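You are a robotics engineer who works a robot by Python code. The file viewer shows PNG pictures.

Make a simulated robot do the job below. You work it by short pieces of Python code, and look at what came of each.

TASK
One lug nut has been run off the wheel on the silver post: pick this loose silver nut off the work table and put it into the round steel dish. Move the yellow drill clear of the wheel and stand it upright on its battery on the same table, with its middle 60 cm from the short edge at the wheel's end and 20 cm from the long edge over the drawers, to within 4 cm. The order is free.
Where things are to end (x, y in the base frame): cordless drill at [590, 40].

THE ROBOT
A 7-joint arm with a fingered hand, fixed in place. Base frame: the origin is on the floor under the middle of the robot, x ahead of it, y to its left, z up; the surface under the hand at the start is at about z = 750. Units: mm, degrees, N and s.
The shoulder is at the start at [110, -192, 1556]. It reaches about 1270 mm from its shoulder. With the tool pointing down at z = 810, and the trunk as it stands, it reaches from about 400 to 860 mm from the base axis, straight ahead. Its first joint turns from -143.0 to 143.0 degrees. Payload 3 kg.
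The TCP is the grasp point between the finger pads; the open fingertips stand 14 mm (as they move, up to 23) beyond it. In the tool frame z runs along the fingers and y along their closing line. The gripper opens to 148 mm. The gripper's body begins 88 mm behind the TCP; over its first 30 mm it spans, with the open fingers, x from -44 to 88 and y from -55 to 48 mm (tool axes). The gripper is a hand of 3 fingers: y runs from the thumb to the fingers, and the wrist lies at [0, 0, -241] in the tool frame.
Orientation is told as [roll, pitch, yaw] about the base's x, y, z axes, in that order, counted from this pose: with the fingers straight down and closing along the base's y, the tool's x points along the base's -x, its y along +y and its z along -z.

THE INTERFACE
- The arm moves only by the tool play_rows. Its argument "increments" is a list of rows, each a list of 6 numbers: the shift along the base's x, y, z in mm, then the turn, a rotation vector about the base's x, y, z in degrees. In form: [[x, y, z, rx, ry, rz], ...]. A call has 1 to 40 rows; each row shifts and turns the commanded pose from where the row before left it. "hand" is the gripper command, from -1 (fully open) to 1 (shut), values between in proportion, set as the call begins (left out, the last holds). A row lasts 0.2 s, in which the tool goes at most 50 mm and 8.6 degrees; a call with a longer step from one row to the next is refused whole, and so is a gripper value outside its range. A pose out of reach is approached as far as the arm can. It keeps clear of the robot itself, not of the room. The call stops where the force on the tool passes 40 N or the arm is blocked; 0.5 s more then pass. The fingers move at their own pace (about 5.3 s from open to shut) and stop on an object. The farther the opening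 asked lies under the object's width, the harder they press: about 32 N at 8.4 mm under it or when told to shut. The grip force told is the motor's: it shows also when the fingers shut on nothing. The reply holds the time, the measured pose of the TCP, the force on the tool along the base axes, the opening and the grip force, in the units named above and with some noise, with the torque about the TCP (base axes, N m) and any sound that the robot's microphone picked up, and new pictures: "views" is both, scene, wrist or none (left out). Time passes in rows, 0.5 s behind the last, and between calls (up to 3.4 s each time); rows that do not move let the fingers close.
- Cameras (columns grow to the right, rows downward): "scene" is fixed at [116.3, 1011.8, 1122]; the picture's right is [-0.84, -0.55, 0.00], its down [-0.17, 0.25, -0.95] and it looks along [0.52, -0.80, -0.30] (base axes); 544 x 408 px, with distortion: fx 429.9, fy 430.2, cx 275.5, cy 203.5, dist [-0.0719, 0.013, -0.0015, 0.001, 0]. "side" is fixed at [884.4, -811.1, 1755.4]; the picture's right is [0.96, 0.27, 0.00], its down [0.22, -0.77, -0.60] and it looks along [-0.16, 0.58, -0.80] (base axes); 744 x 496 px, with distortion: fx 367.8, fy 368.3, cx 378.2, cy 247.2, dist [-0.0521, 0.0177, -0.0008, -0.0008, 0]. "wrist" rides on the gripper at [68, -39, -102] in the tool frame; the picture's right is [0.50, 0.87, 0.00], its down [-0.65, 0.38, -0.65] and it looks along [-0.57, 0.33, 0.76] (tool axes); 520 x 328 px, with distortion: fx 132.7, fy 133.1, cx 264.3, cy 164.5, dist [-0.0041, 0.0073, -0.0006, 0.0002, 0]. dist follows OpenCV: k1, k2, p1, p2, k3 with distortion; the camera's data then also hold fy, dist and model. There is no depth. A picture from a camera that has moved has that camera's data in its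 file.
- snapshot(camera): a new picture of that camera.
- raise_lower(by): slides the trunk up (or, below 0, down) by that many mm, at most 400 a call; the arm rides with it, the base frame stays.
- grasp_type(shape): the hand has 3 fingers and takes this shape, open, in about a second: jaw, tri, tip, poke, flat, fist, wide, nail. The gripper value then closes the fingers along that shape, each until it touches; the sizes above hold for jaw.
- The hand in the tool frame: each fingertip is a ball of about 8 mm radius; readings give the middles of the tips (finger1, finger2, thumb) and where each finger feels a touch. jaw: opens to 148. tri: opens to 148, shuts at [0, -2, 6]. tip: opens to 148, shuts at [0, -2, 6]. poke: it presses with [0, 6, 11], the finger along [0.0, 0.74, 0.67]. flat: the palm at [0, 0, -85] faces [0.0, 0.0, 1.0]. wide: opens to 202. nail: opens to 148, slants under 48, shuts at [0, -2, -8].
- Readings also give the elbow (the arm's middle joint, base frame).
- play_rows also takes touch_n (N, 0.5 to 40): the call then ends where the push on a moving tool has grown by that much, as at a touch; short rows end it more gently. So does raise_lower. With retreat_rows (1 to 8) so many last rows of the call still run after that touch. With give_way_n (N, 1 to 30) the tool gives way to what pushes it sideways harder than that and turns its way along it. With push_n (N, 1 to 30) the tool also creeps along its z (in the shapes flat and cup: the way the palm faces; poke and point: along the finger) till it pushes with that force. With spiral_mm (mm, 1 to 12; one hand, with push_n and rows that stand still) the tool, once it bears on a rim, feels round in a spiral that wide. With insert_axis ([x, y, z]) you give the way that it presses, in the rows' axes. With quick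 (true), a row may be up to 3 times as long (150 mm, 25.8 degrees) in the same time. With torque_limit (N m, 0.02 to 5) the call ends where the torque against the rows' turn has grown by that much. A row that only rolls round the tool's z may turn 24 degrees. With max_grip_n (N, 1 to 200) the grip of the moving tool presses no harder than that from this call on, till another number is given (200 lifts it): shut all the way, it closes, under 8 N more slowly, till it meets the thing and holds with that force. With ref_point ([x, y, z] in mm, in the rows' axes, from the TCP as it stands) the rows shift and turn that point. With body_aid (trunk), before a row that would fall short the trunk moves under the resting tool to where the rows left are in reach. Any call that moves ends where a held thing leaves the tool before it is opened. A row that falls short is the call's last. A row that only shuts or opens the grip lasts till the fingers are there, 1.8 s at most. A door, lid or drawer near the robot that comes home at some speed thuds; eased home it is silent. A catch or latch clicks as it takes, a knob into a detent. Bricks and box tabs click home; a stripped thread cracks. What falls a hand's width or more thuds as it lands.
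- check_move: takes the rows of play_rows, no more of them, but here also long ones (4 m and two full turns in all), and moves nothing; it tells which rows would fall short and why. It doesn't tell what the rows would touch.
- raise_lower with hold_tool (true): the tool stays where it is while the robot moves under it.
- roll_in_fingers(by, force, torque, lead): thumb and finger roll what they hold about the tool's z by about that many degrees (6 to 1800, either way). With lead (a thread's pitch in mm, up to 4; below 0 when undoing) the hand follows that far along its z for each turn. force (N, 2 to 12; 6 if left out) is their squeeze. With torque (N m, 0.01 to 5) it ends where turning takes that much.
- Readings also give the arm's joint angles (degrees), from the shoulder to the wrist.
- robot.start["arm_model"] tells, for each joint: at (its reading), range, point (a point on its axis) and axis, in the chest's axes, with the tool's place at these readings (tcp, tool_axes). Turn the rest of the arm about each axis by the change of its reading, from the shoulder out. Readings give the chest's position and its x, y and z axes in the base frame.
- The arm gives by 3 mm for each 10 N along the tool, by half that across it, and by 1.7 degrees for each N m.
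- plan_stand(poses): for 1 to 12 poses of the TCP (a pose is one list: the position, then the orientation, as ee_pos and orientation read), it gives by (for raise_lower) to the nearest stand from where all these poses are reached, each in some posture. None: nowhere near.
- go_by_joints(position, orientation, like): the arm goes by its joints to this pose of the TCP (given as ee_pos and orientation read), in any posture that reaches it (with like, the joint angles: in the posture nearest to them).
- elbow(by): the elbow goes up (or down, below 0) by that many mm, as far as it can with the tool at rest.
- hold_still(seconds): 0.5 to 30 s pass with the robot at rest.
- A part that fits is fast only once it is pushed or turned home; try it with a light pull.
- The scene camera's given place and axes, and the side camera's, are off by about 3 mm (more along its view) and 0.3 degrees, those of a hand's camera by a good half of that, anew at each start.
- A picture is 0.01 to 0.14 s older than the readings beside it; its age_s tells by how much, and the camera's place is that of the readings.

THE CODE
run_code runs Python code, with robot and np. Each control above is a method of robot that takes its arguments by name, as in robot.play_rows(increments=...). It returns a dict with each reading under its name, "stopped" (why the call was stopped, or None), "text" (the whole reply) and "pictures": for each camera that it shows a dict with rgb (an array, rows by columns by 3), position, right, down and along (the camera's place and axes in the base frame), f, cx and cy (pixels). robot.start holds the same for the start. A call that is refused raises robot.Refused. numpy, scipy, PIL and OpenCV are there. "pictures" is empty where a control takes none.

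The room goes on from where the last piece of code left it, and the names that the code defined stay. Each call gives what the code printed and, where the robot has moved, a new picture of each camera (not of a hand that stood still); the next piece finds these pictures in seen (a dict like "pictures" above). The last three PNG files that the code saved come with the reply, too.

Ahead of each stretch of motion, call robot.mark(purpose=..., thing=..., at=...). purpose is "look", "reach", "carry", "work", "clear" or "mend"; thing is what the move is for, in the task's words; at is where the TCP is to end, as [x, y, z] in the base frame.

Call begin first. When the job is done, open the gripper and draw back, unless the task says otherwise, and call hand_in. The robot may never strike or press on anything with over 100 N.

Request:
begin()

```text
The code runs in /workdir/runs/start0.
t: 0.0
ee_pos: [671.1, 344.3, 1042.7]
orientation: [0.0, 0.1, 0.0]
force: [-0.1, -0.4, -0.1]
moment: [-0.01, 0.03, 0.03]
width: 147.9
grasp_force: 0.0
shape: jaw
fingertips: [[71.3, 41.2, 6.2], [-71.5, 40.8, 6.5], [0.5, -82.3, 6.2]]
joint angles: [-74.0, 22.8, 22.6, 11.2, 17.1, -39.4, -51.0]
elbow: [468.6, 181.5, 1293.1]
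trunk travel left (down, up): [-673.0, 217.0]
chest position: [2.7, 1.2, 1470.5]
chest axes: [[1.0, 0.0, -0.0015], [0.0, 1.0, -0.0003], [0.0015, 0.0003, 1.0]]
at 0 s; pictures: scene, wrist, side
```

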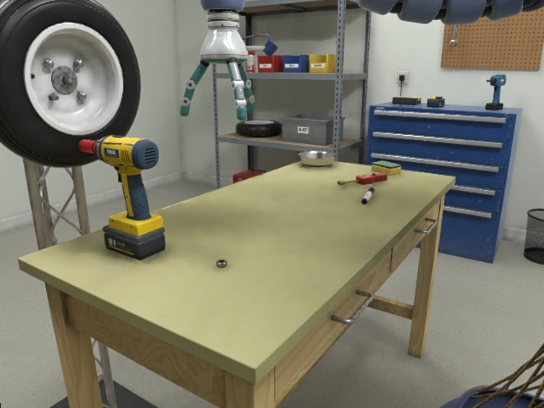

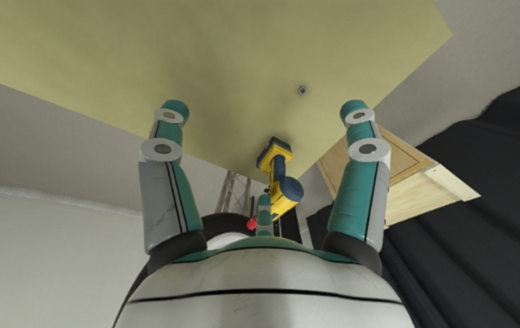

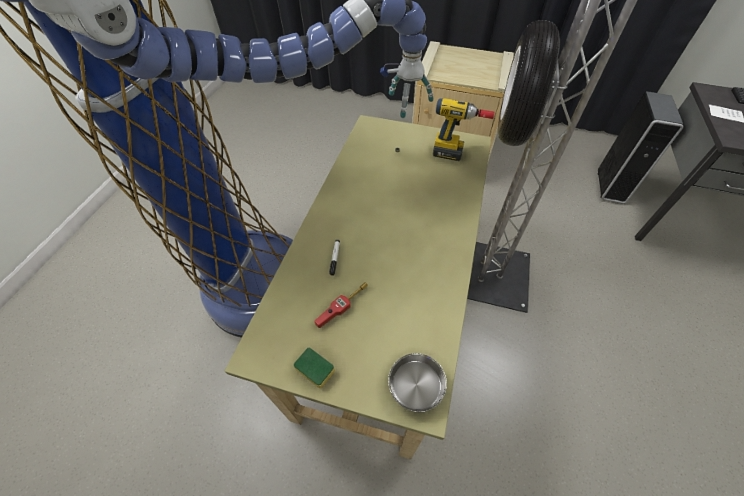

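```python
import numpy as np, cv2, json
from PIL import Image
S=robot.start
for k,v in S.items():
    if k not in('pictures','text'): print(k,v)
for c,p in S['pictures'].items():
    print(c,{k:(v if k!='rgb' else v.shape) for k,v in p.items()})
def crop(p,box,s,name):
    im=Image.fromarray(p['rgb'] if isinstance(p,dict) else p).crop(box)
    im=im.resize((im.width*s,im.height*s),Image.BICUBIC); im.save(name)
P=S['pictures']
crop(P['scene'],(60,120,260,290),5,'a.png')
crop(P['side'],(370,80,520,180),7,'b.png')
crop(P['wrist'],(220,70,340,240),6,'c.png')
```

```text
stopped None
t 0.0
ee_pos [671.1, 344.3, 1042.7]
orientation [0.0, 0.1, 0.0]
force [-0.1, -0.4, -0.1]
moment [-0.01, 0.03, 0.03]
width 147.9
grasp_force 0.0
shape jaw
fingertips [[71.3, 41.2, 6.2], [-71.5, 40.8, 6.5], [0.5, -82.3, 6.2]]
joint angles [-74.0, 22.8, 22.6, 11.2, 17.1, -39.4, -51.0]
elbow [468.6, 181.5, 1293.1]
trunk travel left (down, up) [-673.0, 217.0]
chest position [2.7, 1.2, 1470.5]
chest axes [[1.0, 0.0, -0.0015], [0.0, 1.0, -0.0003], [0.0015, 0.0003, 1.0]]
arm_model {'at': [-73.95, 22.84, 22.63, 11.19, 17.12, -39.39, -50.99], 'range': [[-141.0, 141.0], [-24.0, 37.0], [-36.0, 36.0], [-17.0, 37.0], [-164.0, 164.0], [-39.0, 39.0], [-172.0, 172.0]], 'point': [[107.6, -192.6, 85.2], [132.2, -108.1, -128.6], [201.1, 20.2, -184.5], [467.1, 180.6, -177.2], [521.5, 224.8, -139.6], [667.8, 343.3, -184.3], [667.9, 343.3, -244.3]], 'axis': [[0.0015, 0.0003, -1.0], [2.8831, -0.8292, 0.0041], [-0.1996, -0.7031, -1.8617], [1.9729, -3.3198, 1.0423], [0.684, 0.5551, 0.4733], [1.8889, -2.3307, 0.0038], [0.0021, 0.0001, -1.0]], 'slides': [False, False, False, False, False, False, False], 'tcp': [668.3, 343.3, -424.9], 'tool_axes': [[-1.0, -0.0001, -0.0021], [-0.0001, 1.0, 0.0001], [0.0021, 0.0001, -1.0]]}
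scene {'position': array([ 116.3, 1011.8, 1122. ]), 'right': array([-0.8358, -0.549 ,  0.    ]), 'down': array([-0.1654,  0.2518, -0.9536]), 'along': array([ 0.5235, -0.797 , -0.3012]), 'f': 429.9, 'cx': 275.5, 'cy': 203.5, 'fy': 430.2, 'dist': array([-0.0719,  0.013 , -0.0015,  0.001 ,  0.    ]), 'model': 'radial', 'age_s': 0.07, 'rgb': (408, 544, 3)}
wrist {'position': array([ 603.7,  305. , 1145.6]), 'right': array([-5.001e-01,  8.660e-01,  3.000e-04]), 'down': array([0.6554, 0.3782, 0.6538]), 'along': array([ 0.566 ,  0.3272, -0.7567]), 'f': 132.7, 'cx': 264.3, 'cy': 164.5, 'fy': 133.1, 'dist': array([-0.0041,  0.0073, -0.0006,  0.0002,  0.    ]), 'model': 'radial', 'age_s': 0.03, 'rgb': (328, 520, 3)}
side {'position': array([ 884.4, -811.1, 1755.4]), 'right': array([0.9633, 0.2684, 0.    ]), 'down': array([ 0.2151, -0.7719, -0.5983]), 'along': array([-0.1606,  0.5763, -0.8013]), 'f': 367.8, 'cx': 378.2, 'cy': 247.2, 'fy': 368.3, 'dist': array([-0.0521,  0.0177, -0.0008, -0.0008,  0.    ]), 'model': 'radial', 'age_s': 0.065, 'rgb': (496, 744, 3)}
at 0 s; pictures: a.png, b.png, c.png
```

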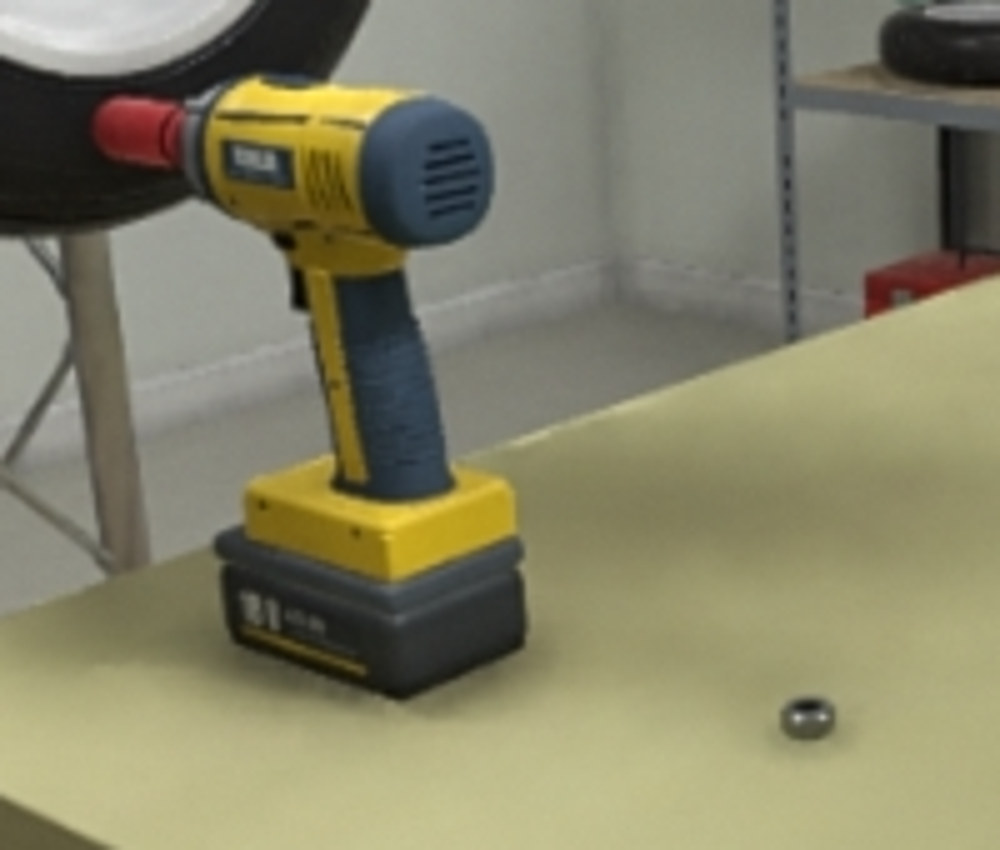

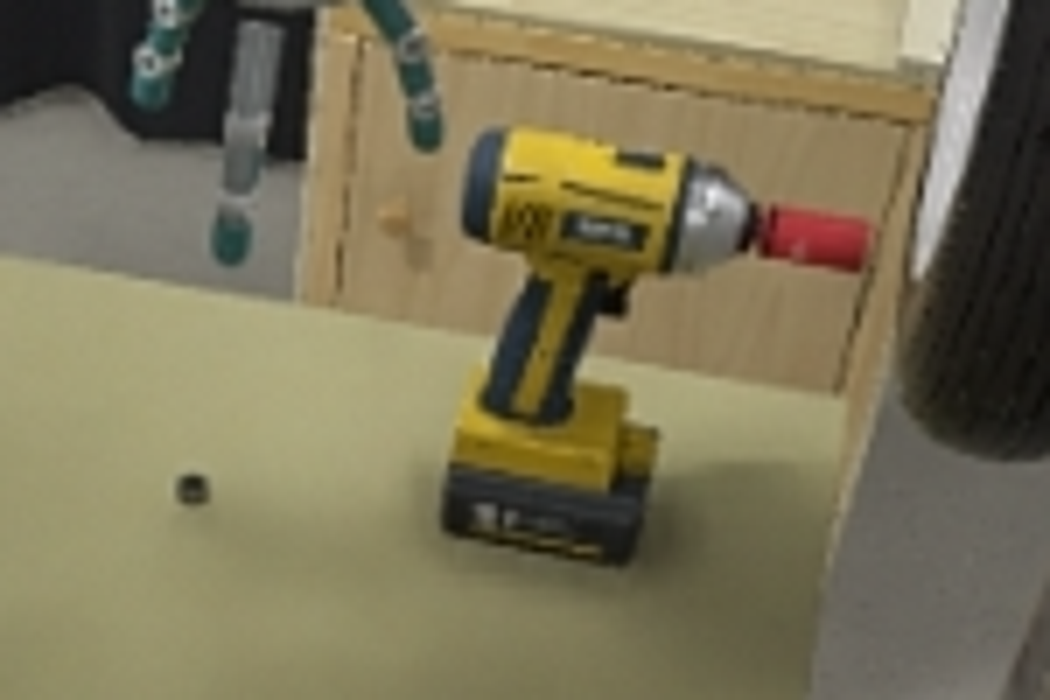

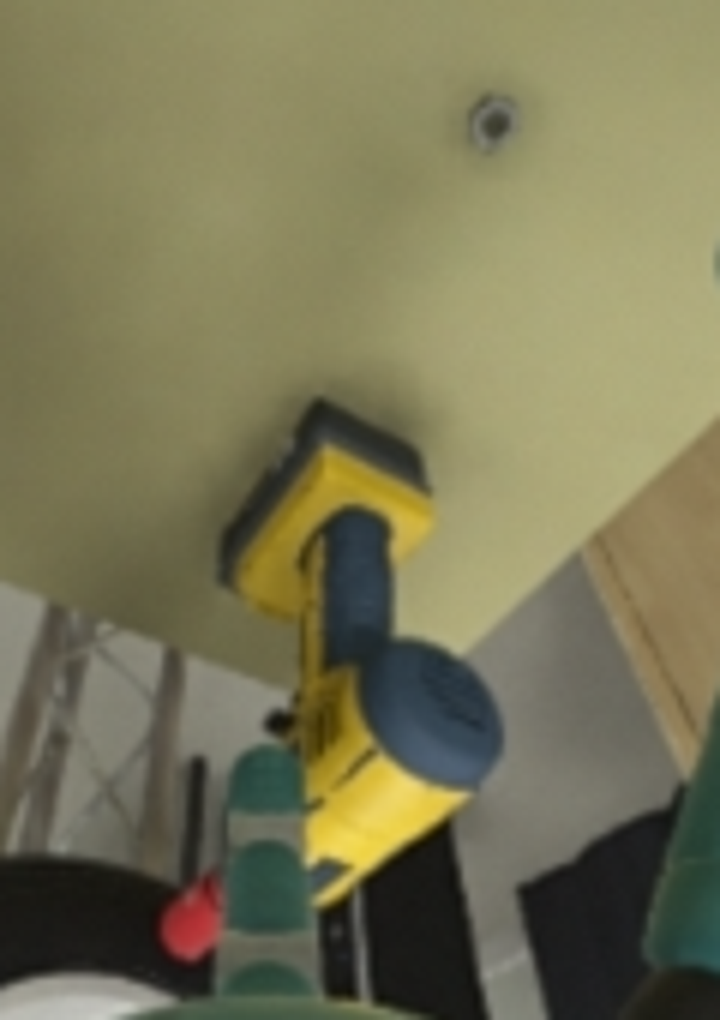

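```python
def Kof(p): return np.array([[p['f'],0,p['cx']],[0,p.get('fy',p['f']),p['cy']],[0,0,1.]])
def Rof(p): return np.array([p['right'],p['down'],p['along']],float)
def ray(p,u,v):
    n=cv2.undistortPoints(np.array([[[u,v]]],float),Kof(p),np.array(p['dist'],float))[0,0]
    d=Rof(p).T@np.array([n[0],n[1],1.]); return np.array(p['position'],float),d/np.linalg.norm(d)
def onz(p,u,v,z):
    o,d=ray(p,u,v); return o+d*(z-o[2])/d[2]
def proj(p,X):
    X=np.atleast_2d(np.array(X,float)); Y=(X-p['position'])@Rof(p).T
    return cv2.projectPoints(Y,np.zeros(3),np.zeros(3),Kof(p),np.array(p['dist'],float))[0][:,0]
def tri(obs):
    A=np.zeros((3,3));b=np.zeros(3)
    for p,u,v in obs:
        o,d=ray(p,u,v);M=np.eye(3)-np.outer(d,d);A+=M;b+=M@o
    X=np.linalg.solve(A,b)
    return X.round(1),[ (proj(p,X)[0]-[u,v]).round(1).tolist() for p,u,v in obs]
sc,sd,wr=P['scene'],P['side'],P['wrist']
a=lambda x,y:(sc,60+(x+.5)/5-.5,120+(y+.5)/5-.5)
b=lambda x,y:(sd,370+(x+.5)/7-.5,80+(y+.5)/7-.5)
c=lambda x,y:(wr,220+(x+.5)/6-.5,70+(y+.5)/6-.5)
print('nut',tri([a(807,718),b(192,489),c(493,123)]))
print('nut',tri([a(807,718),b(192,489)]))
print('corner',tri([(sc,254,369),(sd,361,115.5),(wr,453,35)]))
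print('corner',tri([(sc,455,177),(sd,226,371)]))
for u,v in [(361,115.5),(226,371),(444,437),(491,137)]: print(onz(sd,u,v,750))
for u,v in [(254,369),(455,177),(19,258)]: print(onz(sc,u,v,750))
print('dish',tri([(sc,317,153),(sd,417,381)]))
print('back',tri([a(450,178),b(466,185),c(452,697)]))
print('socket',tri([a(105,128),b(868,243),c(185,930)]))
print('switch',tri([a(290,81),b(640,157),c(325,878)]))
print('batt',onz(*a(403,697),750),onz(*a(525,645),750),onz(*a(232,640),750),onz(*b(445,532),750),onz(*b(632,566),750),onz(*c(320,400),750))
# average several snapshots
def avg(cam,n=8):
    L=[]
    for i in range(n):
        r=robot.snapshot(camera=cam); p=r['pictures'][cam]; L.append(p['rgb'].astype(float))
    p=dict(p); p['rgb']=np.clip(np.mean(L,0),0,255).astype(np.uint8); return p,r
r=robot.snapshot(camera='side'); print(r['text'])
crop(P['side'],(290,230,460,430),5,'a.png')
crop(P['scene'],(280,130,420,220),7,'b.png')
crop(P['scene'],(205,250,240,278),24,'c.png')
```

```text
nut (array([624. , 429.6, 756.5]), [[1.1, 0.5], [0.5, -0.3], [-0.1, -0.1]])
nut (array([624.1, 429.2, 756.5]), [[1.2, 0.4], [0.5, -0.3]])
corner (array([395.1, 639. , 747.7]), [[-0.1, 0.3], [-0.3, -0.5], [-2.4, 0.8]])
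corner (array([ 394.7, -609.6,  747.4]), [[0.7, -0.2], [0.9, 0.1]])
[398.69875587 631.9175343  750.        ]
[ 393.22687614 -610.53849052  750.        ]
[ 999.25267585 -611.84278124  750.        ]
[1002.28509795  634.33022314  750.        ]
[393.60090336 640.76468561 750.        ]
[ 394.23349576 -593.51206169  750.        ]
[1002.68805589  639.13362487  750.        ]
dish (array([ 908.2, -505.7,  795.3]), [[1.2, 0.2], [1.8, -0.4]])
back (array([759.3, 469.2, 962.4]), [[0.8, 0.8], [0.4, -0.6], [-0.2, -0.2]])
socket (array([976.9, 473.6, 961. ]), [[1.8, 1.4], [0.4, 0.1], [0.6, 1.4]])
switch (array([848. , 471.7, 991.6]), [[1.0, 1.4], [0.1, -0.2], [0.0, 1.2]])
batt [787.26359987 496.32002912 750.        ] [785.55101454 430.72724722 750.        ] [896.82573918 499.64263403 750.        ] [776.80982945 437.20171039 750.        ] [889.82473402 437.17645214 750.        ] [777.9755831  438.94059464 750.        ]
taken
at 0 s; pictures: a.png, b.png, c.png
```

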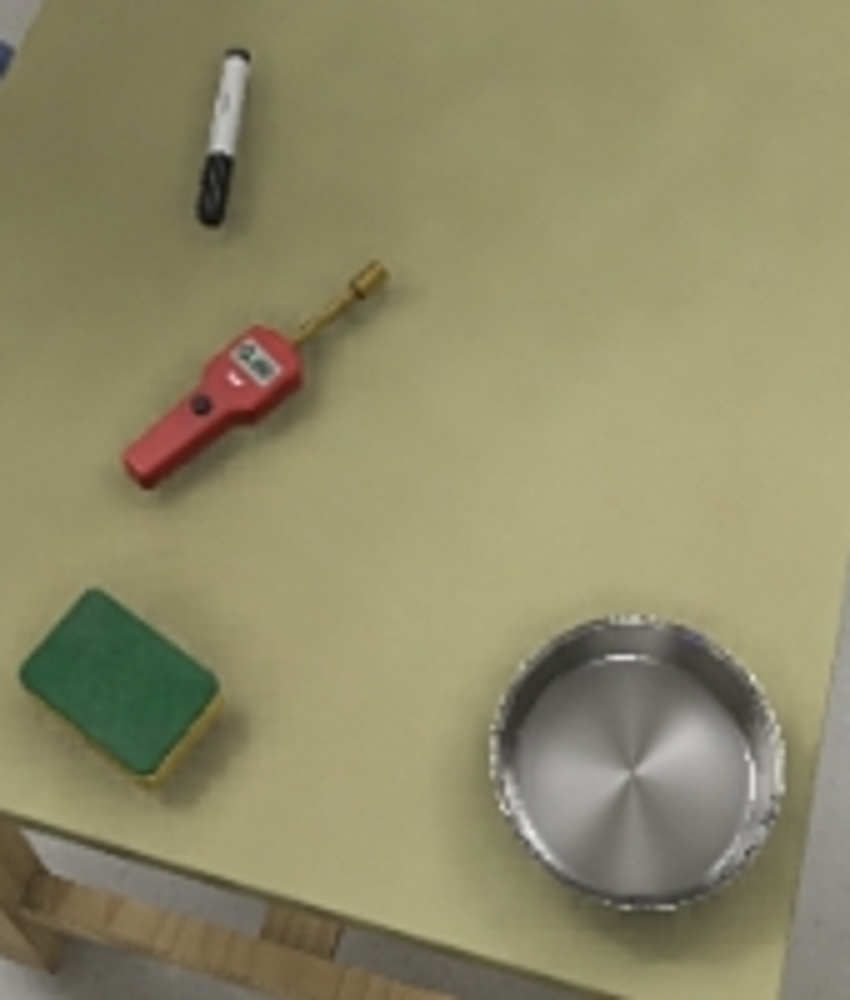

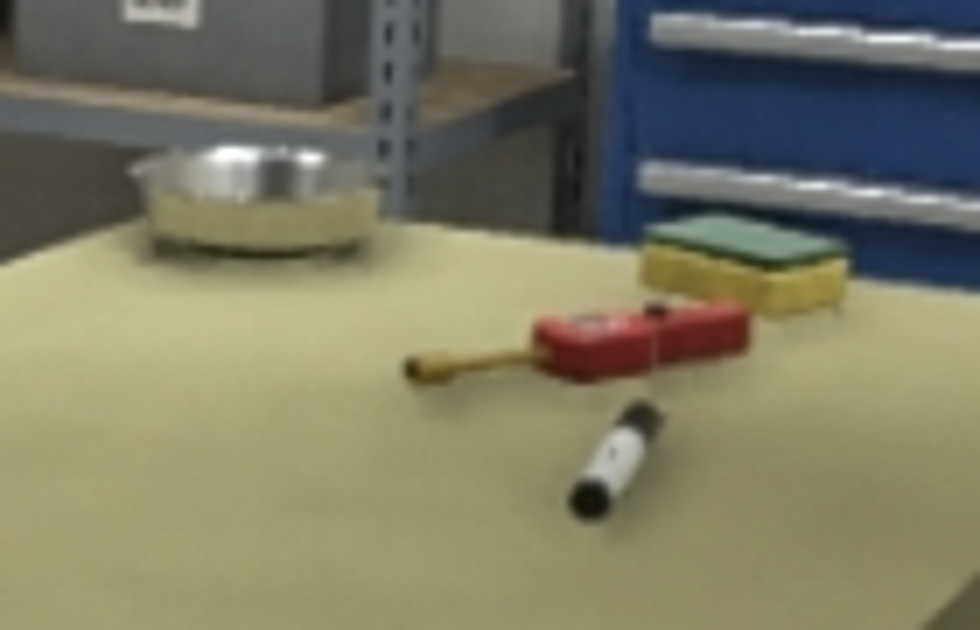

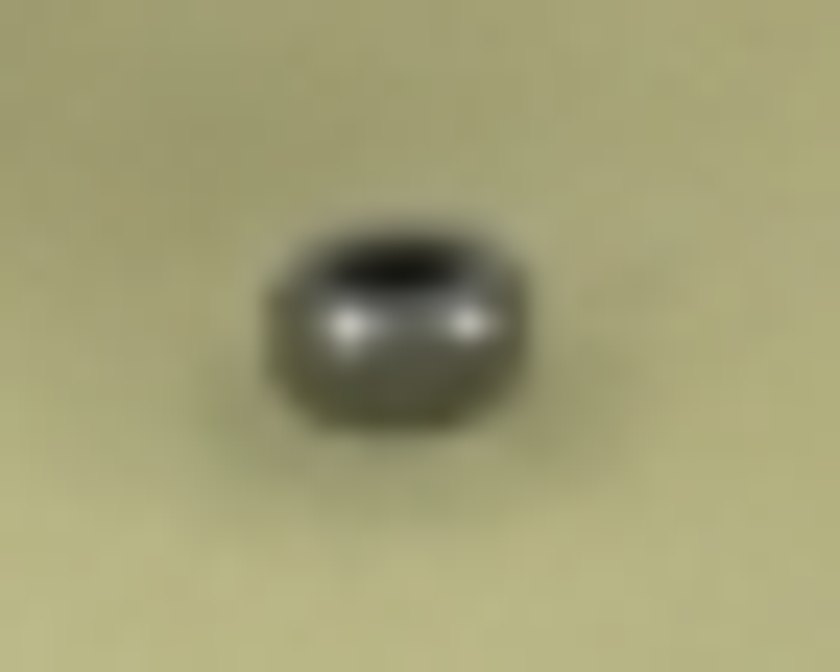

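```python
sdA,_=avg('side',10); scA,_=avg('scene',10); wrA,r=avg('wrist',10)
print(r.keys())
def grid(p,box,s,pts_lines,name):
    im=np.array(Image.fromarray(p['rgb']).crop(box).resize(((box[2]-box[0])*s,(box[3]-box[1])*s),Image.LANCZOS))
    for L,col in pts_lines:
        uv=(proj(p,L)-box[:2]+.5)*s-.5
        if len(uv)==1: cv2.circle(im,tuple(np.round(uv[0]).astype(int).tolist()),3,col,-1)
        else: cv2.polylines(im,[np.round(uv).astype(np.int32)],False,col,1,cv2.LINE_AA)
    if name: Image.fromarray(im).save(name)
    return im
# rectify side image on plane y=471
def rect(p,fn,w,h):
    U,V=np.meshgrid(np.arange(w),np.arange(h)); X=fn(U.ravel(),V.ravel())
    uv=proj(p,X).astype(np.float32).reshape(h,w,2)
    return cv2.remap(p['rgb'],uv[...,0],uv[...,1],cv2.INTER_CUBIC)
for p,n in((sdA,'a.png'),(scA,'b.png')):
    im=rect(p,lambda u,v:np.c_[720+u/3,np.full(u.shape,471.),1030-v/3],900,900)
    for x in range(740,1020,20):
        cv2.line(im,((x-720)*3,0),((x-720)*3,900),(255,255,255) if x%100==0 else (120,200,200),1); cv2.putText(im,str(x),((x-720)*3+1,12),0,.4,(255,0,0))
    for z in range(740,1030,20):
        cv2.line(im,(0,(1030-z)*3),(900,(1030-z)*3),(120,200,200),1); cv2.putText(im,str(z),(0,(1030-z)*3-2),0,.4,(255,0,0))
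    Image.fromarray(im).save(n)
crop(scA,(160,0,280,135),7,'c.png')
for name,poses in dict(nut=[[624,429,760,0,0,0]],drill=[[825,484,945,0,0,0]],drill2=[[825,458,945,0,0,180]],place=[[590,53,945,0,0,0]],dish=[[908,-506,775,0,0,-60]],
   all=[[624,429,760,0,0,0],[825,484,945,0,0,0],[825,484,1030,0,0,0],[590,53,945,0,0,0],[590,53,1030,0,0,0],[908,-506,775,0,0,-60]]).items():
    r=robot.plan_stand(poses=poses); print(name,r['text'])
```

```text
dict_keys(['stopped', 'text', 'taken', 'pictures'])
nut by: -400.0
drill by: None
drill2 by: None
place by: 0.0
dish by: None
all by: None
at 0 s; pictures: scene, wrist, side, a.png, b.png, c.png
```

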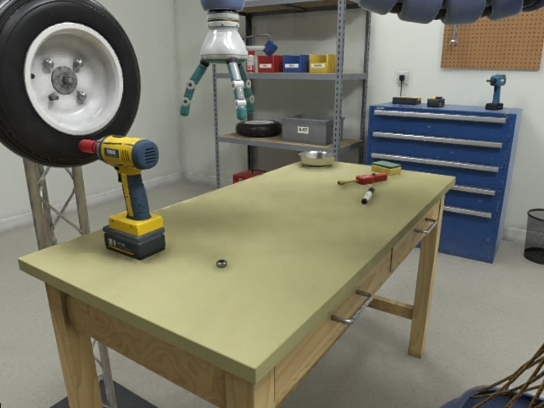

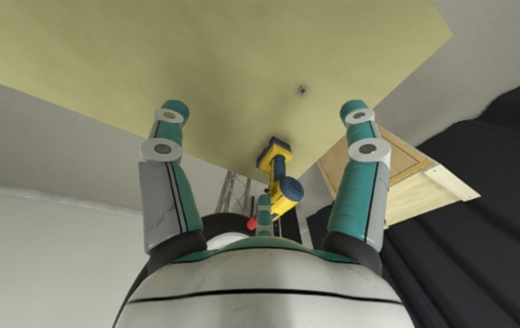

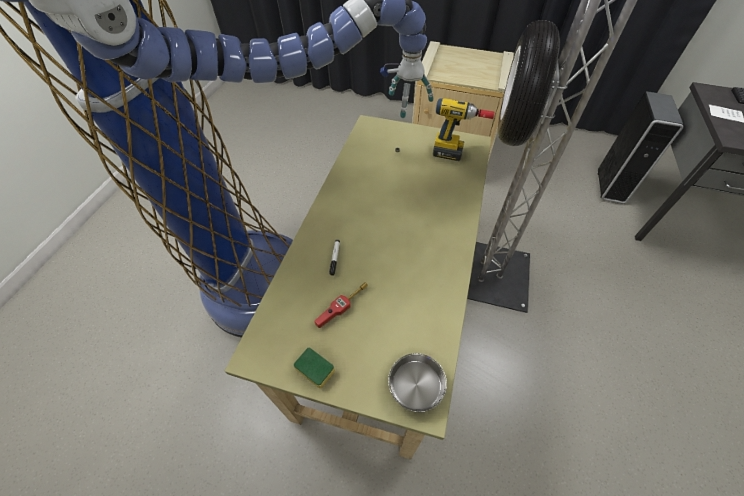

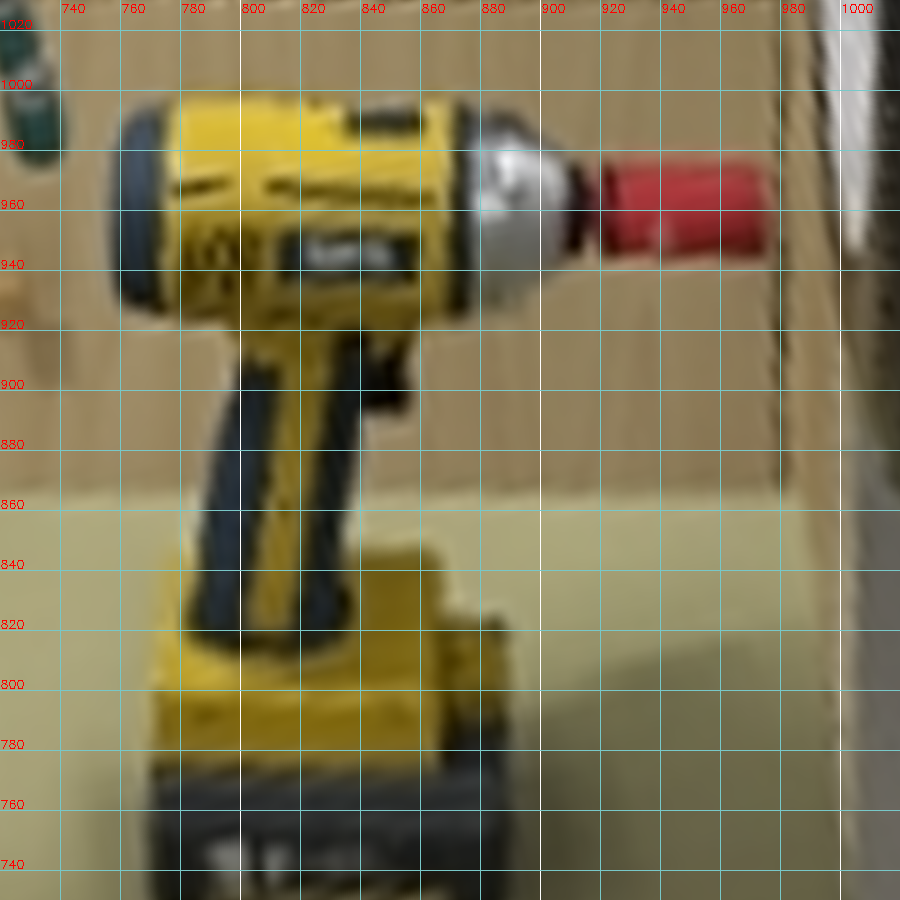

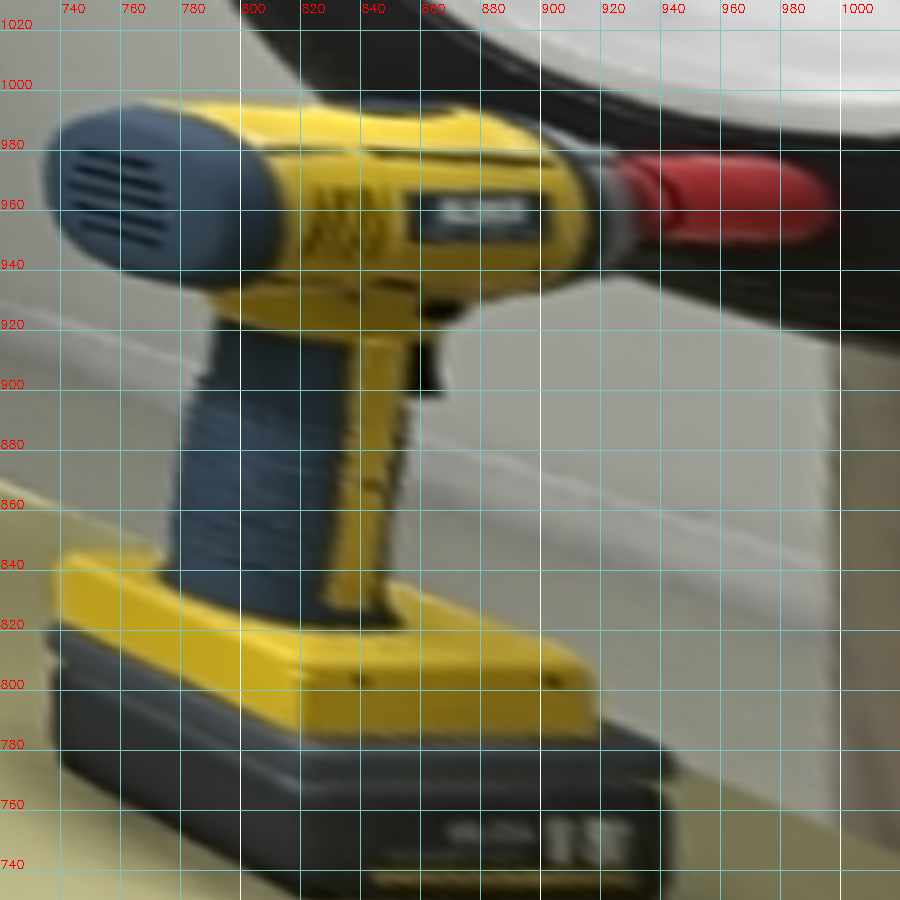

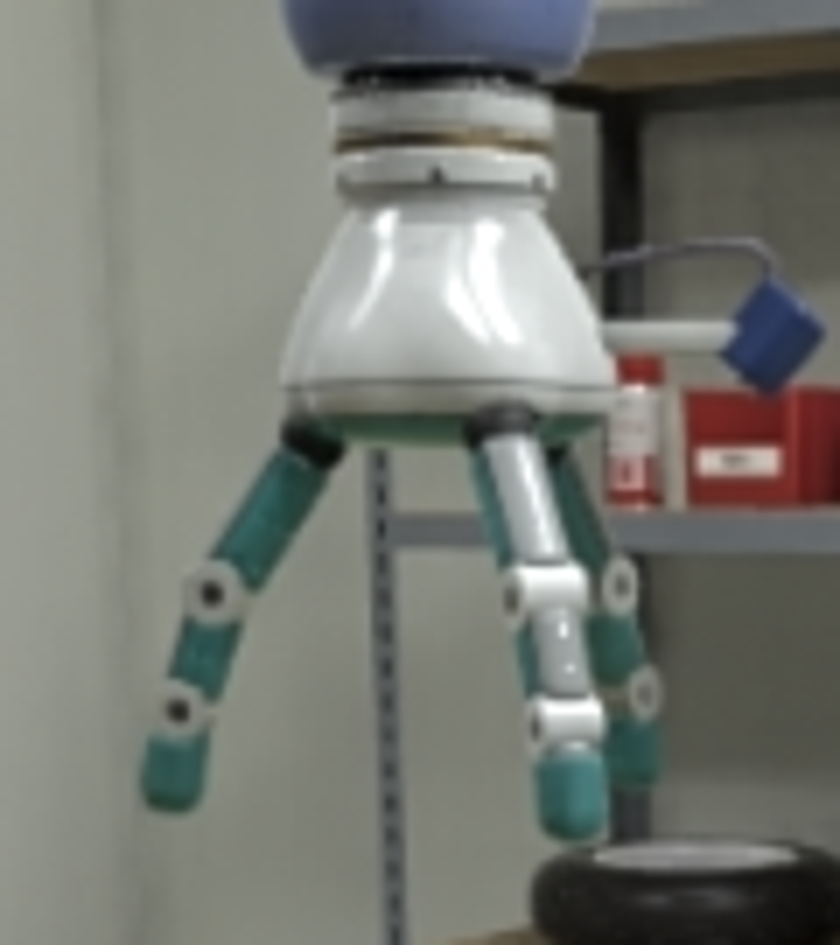

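```python
from scipy.spatial.transform import Rotation as Rot, Slerp
import time
R0=np.diag([-1.,1,-1])
def Rori(o): return Rot.from_euler('xyz',o,degrees=True)
def oriR(R): return R.as_euler('xyz',degrees=True)
def rv(v): return Rot.from_rotvec(v,degrees=True)
p0=np.array(S['ee_pos'])
def chk(p,R,dz=0):
    r=robot.check_move(increments=[list(np.array(p)+[0,0,dz]-p0)+list(R.as_rotvec(degrees=True))]); return r
t=time.time()
for dz in (200,250,280,320,360,400,450):
    r=chk([624,429,760],rv([0,0,0]),dz); print(dz,r['text'])
print(time.time()-t); print(r)
```

```text
200 every row is in reach
fingertips at the last pose, as now bent (base frame): [[552.0, 469.0, 955.0], [694.0, 469.0, 955.0], [623.0, 346.0, 955.0]]
250 every row is in reach
fingertips at the last pose, as now bent (base frame): [[552.0, 469.0, 1005.0], [694.0, 469.0, 1005.0], [623.0, 346.0, 1005.0]]
280 every row is in reach
fingertips at the last pose, as now bent (base frame): [[552.0, 469.0, 1035.0], [694.0, 469.0, 1035.0], [623.0, 346.0, 1035.0]]
320 every row is in reach
fingertips at the last pose, as now bent (base frame): [[552.0, 469.0, 1075.0], [694.0, 469.0, 1075.0], [623.0, 346.0, 1075.0]]
360 every row is in reach
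fingertips at the last pose, as now bent (base frame): [[552.0, 469.0, 1115.0], [694.0, 469.0, 1115.0], [623.0, 346.0, 1115.0]]
400 every row is in reach
fingertips at the last pose, as now bent (base frame): [[552.0, 469.0, 1155.0], [694.0, 469.0, 1155.0], [623.0, 346.0, 1155.0]]
450 every row is in reach
fingertips at the last pose, as now bent (base frame): [[552.0, 469.0, 1205.0], [694.0, 469.0, 1205.0], [623.0, 346.0, 1205.0]]
0.446460485458374
{'stopped': None, 'text': 'every row is in reach\nfingertips at the last pose, as now bent (base frame): [[552.0, 469.0, 1205.0], [694.0, 469.0, 1205.0], [623.0, 346.0, 1205.0]]', 'every row is in reach': '', 'fingertips at the last pose, as now bent (base frame)': [[552.0, 469.0, 1205.0], [694.0, 469.0, 1205.0], [623.0, 346.0, 1205.0]], 'pictures': {}}
at 0 s; pictures: scene, wrist, side
```

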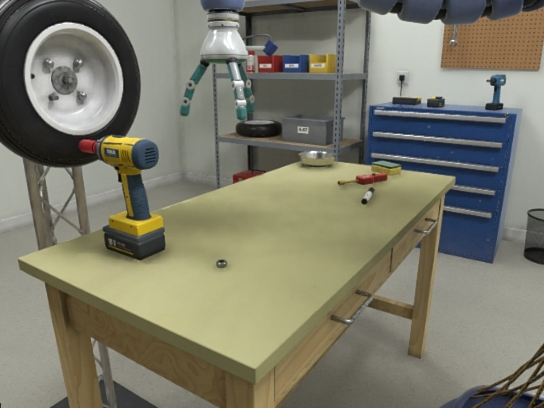

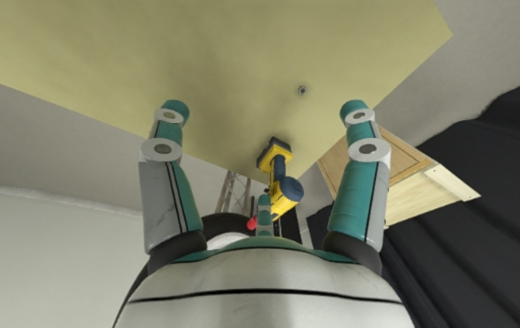

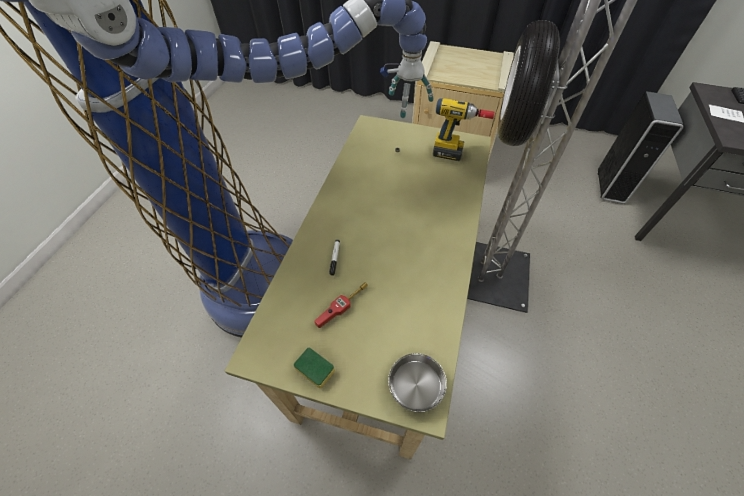

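```python
ok=lambda r:r['text'].startswith('every row')
for dz in (0,50,100,150):
    r=chk([624,429,757],rv([0,0,0]),dz); print(dz,r['text'])
def lean(az,t):  # tool z leans toward azimuth az by t
    return rv(np.array([np.sin(np.radians(az)),-np.cos(np.radians(az)),0])*t)
print(lean(0,30).apply([0,0,-1]))
print('dish')
for dz in (100,150,200,250,300):
    print(dz,[(t,ok(chk([905,-505,768],lean(-21,t)*rv([0,0,-40]),dz))) for t in (0,5,10,15,20)])
print('drill top')
for az in (0,43,90):
  for dz in (0,100,200):
    print(az,dz,[(t,ok(chk([825,480,950],lean(az,t),dz))) for t in (15,20,25,30,35,45,60)])
```

```text
0 would fall short: row 1 (row 1: the arm can't take that pose from this posture; short by 76.0 mm and 0.0 degrees; the last pose is in reach with the trunk moved by -100.0 mm; with body_aid the robot looks for a place from which the rows are in reach)
fingertips at the last pose, as now bent (base frame): [[552.0, 469.0, 752.0], [694.0, 469.0, 752.0], [623.0, 346.0, 752.0]]
50 would fall short: row 1 (row 1: the arm can't take that pose from this posture; short by 36.0 mm and 0.0 degrees; the last pose is in reach with the trunk moved by -50.0 mm; with body_aid the robot looks for a place from which the rows are in reach)
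fingertips at the last pose, as now bent (base frame): [[552.0, 469.0, 802.0], [694.0, 469.0, 802.0], [623.0, 346.0, 802.0]]
100 every row is in reach
fingertips at the last pose, as now bent (base frame): [[552.0, 469.0, 852.0], [694.0, 469.0, 852.0], [623.0, 346.0, 852.0]]
150 every row is in reach
fingertips at the last pose, as now bent (base frame): [[552.0, 469.0, 902.0], [694.0, 469.0, 902.0], [623.0, 346.0, 902.0]]
[ 0.5        0.        -0.8660254]
dish
100 [(0, False), (5, False), (10, True), (15, True), (20, True)]
150 [(0, False), (5, False), (10, False), (15, False), (20, False)]
200 [(0, False), (5, False), (10, False), (15, False), (20, False)]
250 [(0, False), (5, False), (10, False), (15, False), (20, False)]
300 [(0, False), (5, False), (10, False), (15, False), (20, False)]
drill top
0 0 [(15, False), (20, False), (25, False), (30, False), (35, False), (45, False), (60, False)]
0 100 [(15, False), (20, False), (25, False), (30, False), (35, False), (45, False), (60, True)]
0 200 [(15, False), (20, False), (25, False), (30, False), (35, False), (45, True), (60, True)]
43 0 [(15, False), (20, False), (25, False), (30, False), (35, True), (45, True), (60, True)]
43 100 [(15, False), (20, False), (25, False), (30, True), (35, True), (45, True), (60, True)]
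43 200 [(15, False), (20, False), (25, False), (30, True), (35, True), (45, True), (60, True)]
90 0 [(15, False), (20, False), (25, False), (30, False), (35, False), (45, False), (60, False)]
90 100 [(15, False), (20, False), (25, False), (30, False), (35, False), (45, False), (60, False)]
90 200 [(15, False), (20, False), (25, False), (30, False), (35, False), (45, False), (60, True)]
at 0 s; pictures: scene, wrist, side
```

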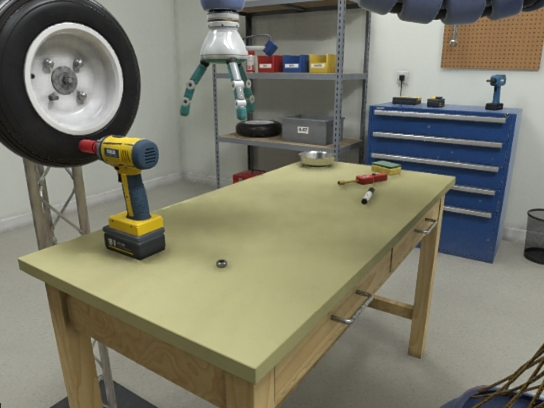

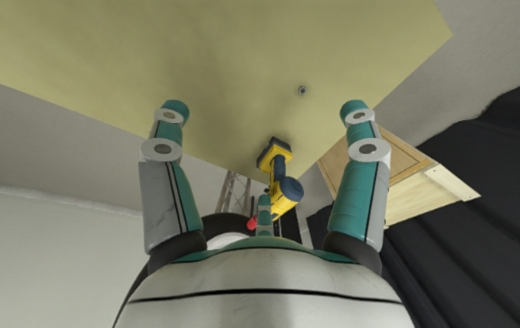

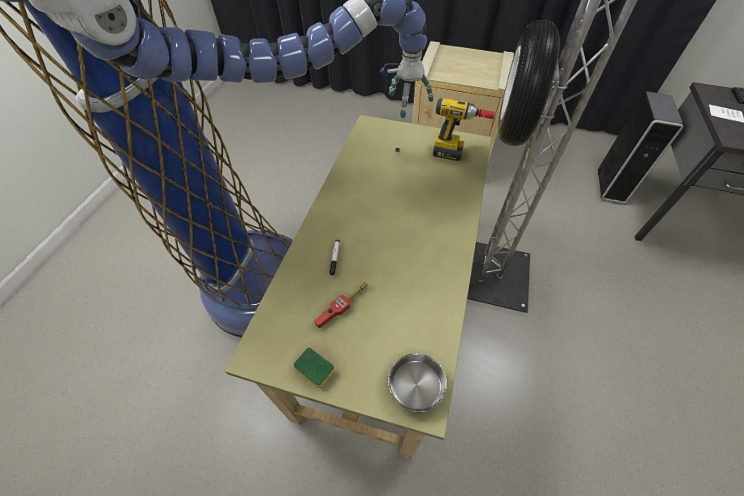

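```python
def seq(poses,dz=0,start=None):
    p,R=start if start else (p0,Rori(S['orientation']))
    rows=[]
    for q,Q in poses:
        q=np.array(q,float)+[0,0,dz]
        rows.append(list(q-p)+list((Q*R.inv()).as_rotvec(degrees=True))); p,R=q,Q
    return robot.check_move(increments=rows)
l1=lambda r:r['text'].split('\n')[0]
for dz in (100,150,200):
    print(dz,l1(chk([905,-505,768],lean(-21,15)*rv([0,0,-40]),dz)))
    print(dz,l1(seq([([624,429,757],rv([0,0,0])),([624,429,860],rv([0,0,0])),([850,0,880],lean(10,8)*rv([0,0,-20])),([905,-505,850],lean(-21,15)*rv([0,0,-40])),([905,-505,768],lean(-21,15)*rv([0,0,-40]))],dz)))
print('handle')
def Rh(az,down,flip=0): return rv([0,0,az])*lean(0,90-down)*rv([0,0,flip])
for az in (0,20,45,70,90):
  for down in (8,25):
    print(az,down,[(dz,ok(chk([812,471,870],Rh(az,down),dz))) for dz in (0,100,150,200,300)],
      [(a2,robot.plan_stand(poses=[[570,40,870]+list(oriR(Rh(a2,down)))])['by']) for a2 in (az,)])
```

```text
100 every row is in reach
100 every row is in reach
150 would fall short: row 1 (row 1: joint 3, 6 at its end (1 is at the shoulder); short by 729.0 mm and 35.0 degrees; another posture of the arm reaches the last pose; with body_aid the robot looks for a place from which the rows are in reach)
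150 every row is in reach
200 would fall short: row 1 (row 1: joint 3, 6 at its end (1 is at the shoulder); short by 746.0 mm and 36.0 degrees; another posture of the arm reaches the last pose; with body_aid the robot looks for a place from which the rows are in reach)
200 every row is in reach
handle
0 8 [(0, False), (100, False), (150, False), (200, True), (300, True)] [(0, 0.0)]
0 25 [(0, False), (100, False), (150, True), (200, True), (300, True)] [(0, 0.0)]
20 8 [(0, False), (100, True), (150, True), (200, True), (300, True)] [(20, 0.0)]
20 25 [(0, True), (100, True), (150, True), (200, True), (300, True)] [(20, 0.0)]
45 8 [(0, True), (100, True), (150, True), (200, True), (300, True)] [(45, 0.0)]
45 25 [(0, True), (100, True), (150, True), (200, True), (300, True)] [(45, 0.0)]
70 8 [(0, False), (100, False), (150, True), (200, True), (300, True)] [(70, 0.0)]
70 25 [(0, False), (100, True), (150, True), (200, True), (300, True)] [(70, 0.0)]
90 8 [(0, False), (100, False), (150, False), (200, False), (300, True)] [(90, 0.0)]
90 25 [(0, False), (100, False), (150, False), (200, True), (300, True)] [(90, 0.0)]
at 0 s; pictures: scene, wrist, side
```

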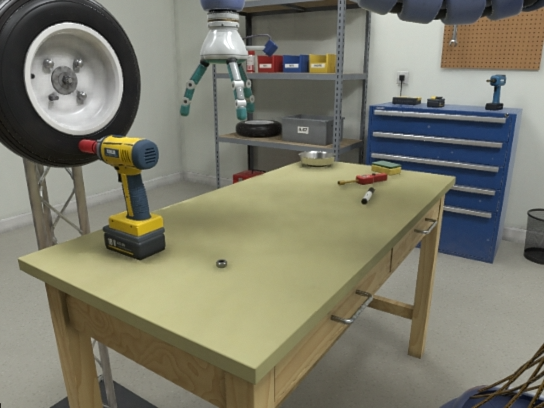

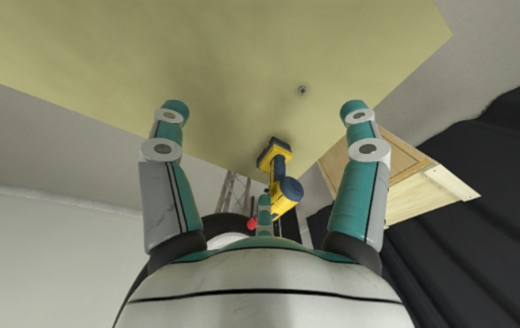

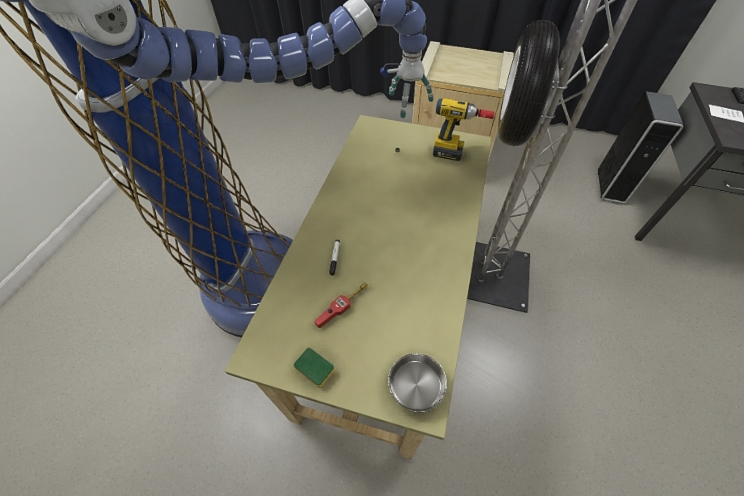

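```python
AM=S['arm_model']; rng=np.array(AM['range'])
def rot(ax,a):
    return Rot.from_rotvec(np.array(ax,float)*np.radians(a)).as_matrix()
def rx(a): c_,s_=np.cos(np.radians(a)),np.sin(np.radians(a)); return np.array([[1,0,0],[0,c_,-s_],[0,s_,c_]])
def ry(a): c_,s_=np.cos(np.radians(a)),np.sin(np.radians(a)); return np.array([[c_,0,s_],[0,1,0],[-s_,0,c_]])
def rz(a): c_,s_=np.cos(np.radians(a)),np.sin(np.radians(a)); return np.array([[c_,-s_,0],[s_,c_,0],[0,0,1]])
L=79.6
def fk(q,off7=0):
    p=np.array([107.6,-192.6,0.5]); R=R0@rz(q[0]); pts=[p]
    for i in range(3): R=R@ry(-q[1]); p=p+R[:,2]*L; pts.append(p)
    for i in range(2): R=R@rx(q[2]); p=p+R[:,2]*L; pts.append(p)
    for i in range(4): R=R@ry(-q[3]); p=p+R[:,2]*L; pts.append(p)
    R=R@rz(q[4]); p=p+R[:,2]*67.8; pts.append(p)
    for i in range(3):
        R=R@ry(-q[5]); p=p+R[:,2]*(L if i<2 else 240.6); pts.append(p)
    R=R@rz(q[6]+off7)
    return np.array(pts),R
pts,Rr=fk(AM['at']); print(pts.round(0)); print(Rr.round(3))
nutR=rv([0,0,0])
pre=[([624,429,757],nutR),([624,429,860],nutR),([850,0,880],lean(10,8)*rv([0,0,-20])),([905,-505,850],lean(-21,12)*rv([0,0,-40])),([905,-505,768],lean(-21,12)*rv([0,0,-40])),([890,-500,880],lean(-21,12)*rv([0,0,-40]))]
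for dz in (0,50,100,150,200):
    print(dz,'direct',l1(chk([816,470,961],Rh(0,0,0),dz)))
for az in (-30,0,20,45,70,90):
    print(az,robot.plan_stand(poses=[[570,40,961]+list(oriR(Rh(az,0,30)))])['by'])
```

```text
[[ 108. -193.    0.]
 [ 116. -163.  -73.]
 [ 132. -108. -128.]
 [ 152.  -37. -158.]
 [ 201.   20. -185.]
 [ 269.   55. -205.]
 [ 338.   94. -211.]
 [ 405.  137. -202.]
 [ 467.  181. -178.]
 [ 521.  225. -140.]
 [ 568.  263. -108.]
 [ 628.  312. -124.]
 [ 668.  344. -185.]
 [ 668.  343. -426.]]
[[ 0.    -1.     0.001]
 [-1.    -0.    -0.   ]
 [ 0.    -0.001 -1.   ]]
0 direct would fall short: row 1 (row 1: the arm can't take that pose from this posture; short by 30.0 mm and 12.0 degrees; the last pose is in reach with the trunk moved by -150.0 mm; with body_aid the robot looks for a place from which the rows are in reach)
50 direct would fall short: row 1 (row 1: the arm can't take that pose from this posture; short by 17.0 mm and 8.0 degrees; the last pose is in reach with the trunk moved by -100.0 mm; with body_aid the robot looks for a place from which the rows are in reach)
100 direct would fall short: row 1 (row 1: the arm can't take that pose from this posture; short by 5.0 mm and 2.0 degrees; the last pose is in reach with the trunk moved by -50.0 mm; with body_aid the robot looks for a place from which the rows are in reach)
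150 direct every row is in reach
200 direct every row is in reach
-30 0.0
0 0.0
20 0.0
45 0.0
70 0.0
90 0.0
at 0 s; pictures: scene, wrist, side
```

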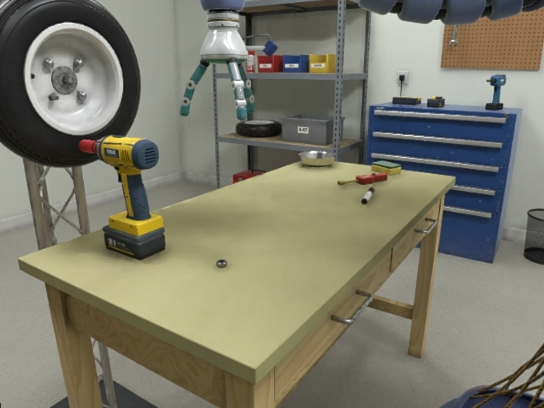

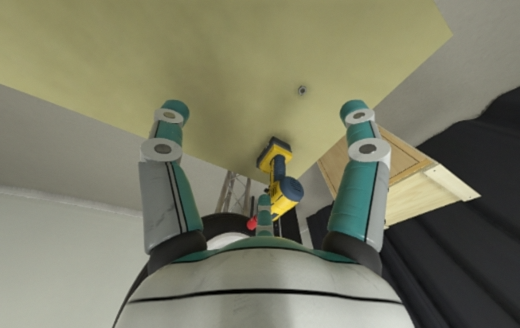

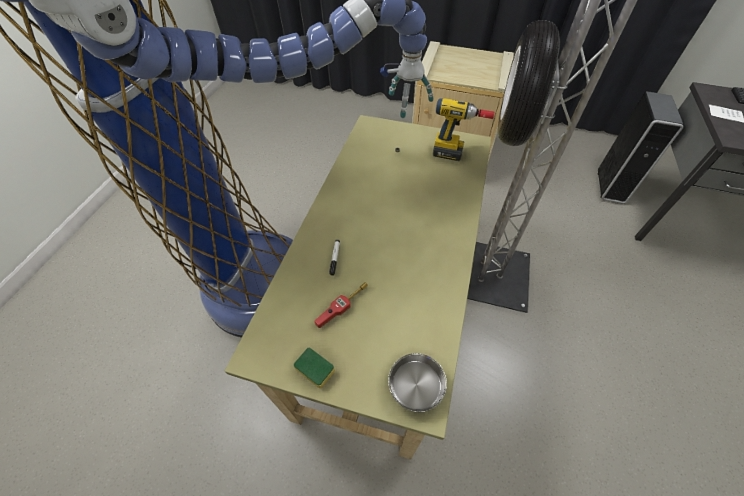

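```python
for o in (90,-90):
    print(o,np.abs(fk(AM['at'],o)[1]-R0).max().round(3))
def plan(dz,roll,azf,up):
    Rg=Rh(0,0,roll); Rf=Rh(azf,0,roll)
    e=np.array([np.cos(np.radians(azf)),np.sin(np.radians(azf)),0])
    pf=np.array([590,40,961.])-24*e
    Rm=Slerp([0,1],Rot.concatenate([pre[-1][1],Rg]))(0.5)
    return pre+[([820,0,960],Rm),([725,440,961],Rg),([816,470,961],Rg),([816,470,1000-min(up,39)],Rg),(pf+[0,0,40-up],Rf),(pf+[0,0,-up],Rf)]
for dz in (170,220):
  for up in (0,100,200,300):
    for azf in (-20,0,30,60):
        print(dz,up,azf,l1(seq(plan(dz,30,azf,up),dz))[:190])
```

```text
90 0.001
-90 2.0
170 0 -20 every row is in reach
170 0 0 would fall short: row 11, 12 (row 11: joint 4 at its end (1 is at the shoulder); short by 43.0 mm and 0.0 degrees; the last pose is in reach with the trunk moved by 50.0 mm; with body_aid th
170 0 30 would fall short: row 11, 12 (row 11: joint 4 at its end (1 is at the shoulder); short by 134.0 mm and 8.0 degrees; the last pose is in reach with the trunk moved by 100.0 mm; with body_aid 
170 0 60 would fall short: row 11 (row 11: joint 4 at its end (1 is at the shoulder); short by 112.0 mm and 13.0 degrees; another posture of the arm reaches the last pose; with body_aid the robot loo
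170 100 -20 every row is in reach
170 100 0 every row is in reach
170 100 30 would fall short: row 11 (row 11: joint 4 at its end (1 is at the shoulder); short by 12.0 mm and 1.0 degrees; another posture of the arm reaches the last pose; with body_aid the robot looks
170 100 60 every row is in reach
170 200 -20 every row is in reach
170 200 0 every row is in reach
170 200 30 every row is in reach
170 200 60 every row is in reach
170 300 -20 every row is in reach
170 300 0 every row is in reach
170 300 30 every row is in reach
170 300 60 every row is in reach
220 0 -20 would fall short: row 3 (row 3: joint 3, 6 at its end (1 is at the shoulder); short by 194.0 mm and 8.0 degrees; another posture of the arm reaches the last pose; with body_aid the robot loo
220 0 0 would fall short: row 3, 11, 12 (row 3: joint 3, 6 at its end (1 is at the shoulder); short by 194.0 mm and 8.0 degrees; the last pose is in reach with the trunk moved by 100.0 mm; with body
220 0 30 would fall short: row 3, 11, 12 (row 3: joint 3, 6 at its end (1 is at the shoulder); short by 194.0 mm and 8.0 degrees; the last pose is in reach with the trunk moved by 150.0 mm; with body
220 0 60 would fall short: row 3, 11, 12 (row 3: joint 3, 6 at its end (1 is at the shoulder); short by 194.0 mm and 8.0 degrees; another posture of the arm reaches the last pose; with body_aid the r
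220 100 -20 would fall short: row 3 (row 3: joint 3, 6 at its end (1 is at the shoulder); short by 194.0 mm and 8.0 degrees; another posture of the arm reaches the last pose; with body_aid the robot loo
220 100 0 would fall short: row 3 (row 3: joint 3, 6 at its end (1 is at the shoulder); short by 194.0 mm and 8.0 degrees; another posture of the arm reaches the last pose; with body_aid the robot loo
220 100 30 would fall short: row 3, 11, 12 (row 3: joint 3, 6 at its end (1 is at the shoulder); short by 194.0 mm and 8.0 degrees; the last pose is in reach with the trunk moved by 50.0 mm; with body_
220 100 60 would fall short: row 3, 12 (row 3: joint 3, 6 at its end (1 is at the shoulder); short by 194.0 mm and 8.0 degrees; another posture of the arm reaches the last pose; with body_aid the robot
220 200 -20 would fall short: row 3 (row 3: joint 3, 6 at its end (1 is at the shoulder); short by 194.0 mm and 8.0 degrees; another posture of the arm reaches the last pose; with body_aid the robot loo
220 200 0 would fall short: row 3 (row 3: joint 3, 6 at its end (1 is at the shoulder); short by 194.0 mm and 8.0 degrees; another posture of the arm reaches the last pose; with body_aid the robot loo
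220 200 30 would fall short: row 3 (row 3: joint 3, 6 at its end (1 is at the shoulder); short by 194.0 mm and 8.0 degrees; another posture of the arm reaches the last pose; with body_aid the robot loo
220 200 60 would fall short: row 3 (row 3: joint 3, 6 at its end (1 is at the shoulder); short by 194.0 mm and 8.0 degrees; another posture of the arm reaches the last pose; with body_aid the robot loo
220 300 -20 would fall short: row 3 (row 3: joint 3, 6 at its end (1 is at the shoulder); short by 194.0 mm and 8.0 degrees; another posture of the arm reaches the last pose; with body_aid the robot loo
220 300 0 would fall short: row 3 (row 3: joint 3, 6 at its end (1 is at the shoulder); short by 194.0 mm and 8.0 degrees; another posture of the arm reaches the last pose; with body_aid the robot loo
220 300 30 would fall short: row 3 (row 3: joint 3, 6 at its end (1 is at the shoulder); short by 194.0 mm and 8.0 degrees; another posture of the arm reaches the last pose; with body_aid the robot loo
220 300 60 would fall short: row 3 (row 3: joint 3, 6 at its end (1 is at the shoulder); short by 194.0 mm and 8.0 degrees; another posture of the arm reaches the last pose; with body_aid the robot loo
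at 0 s; pictures: scene, wrist, side
```

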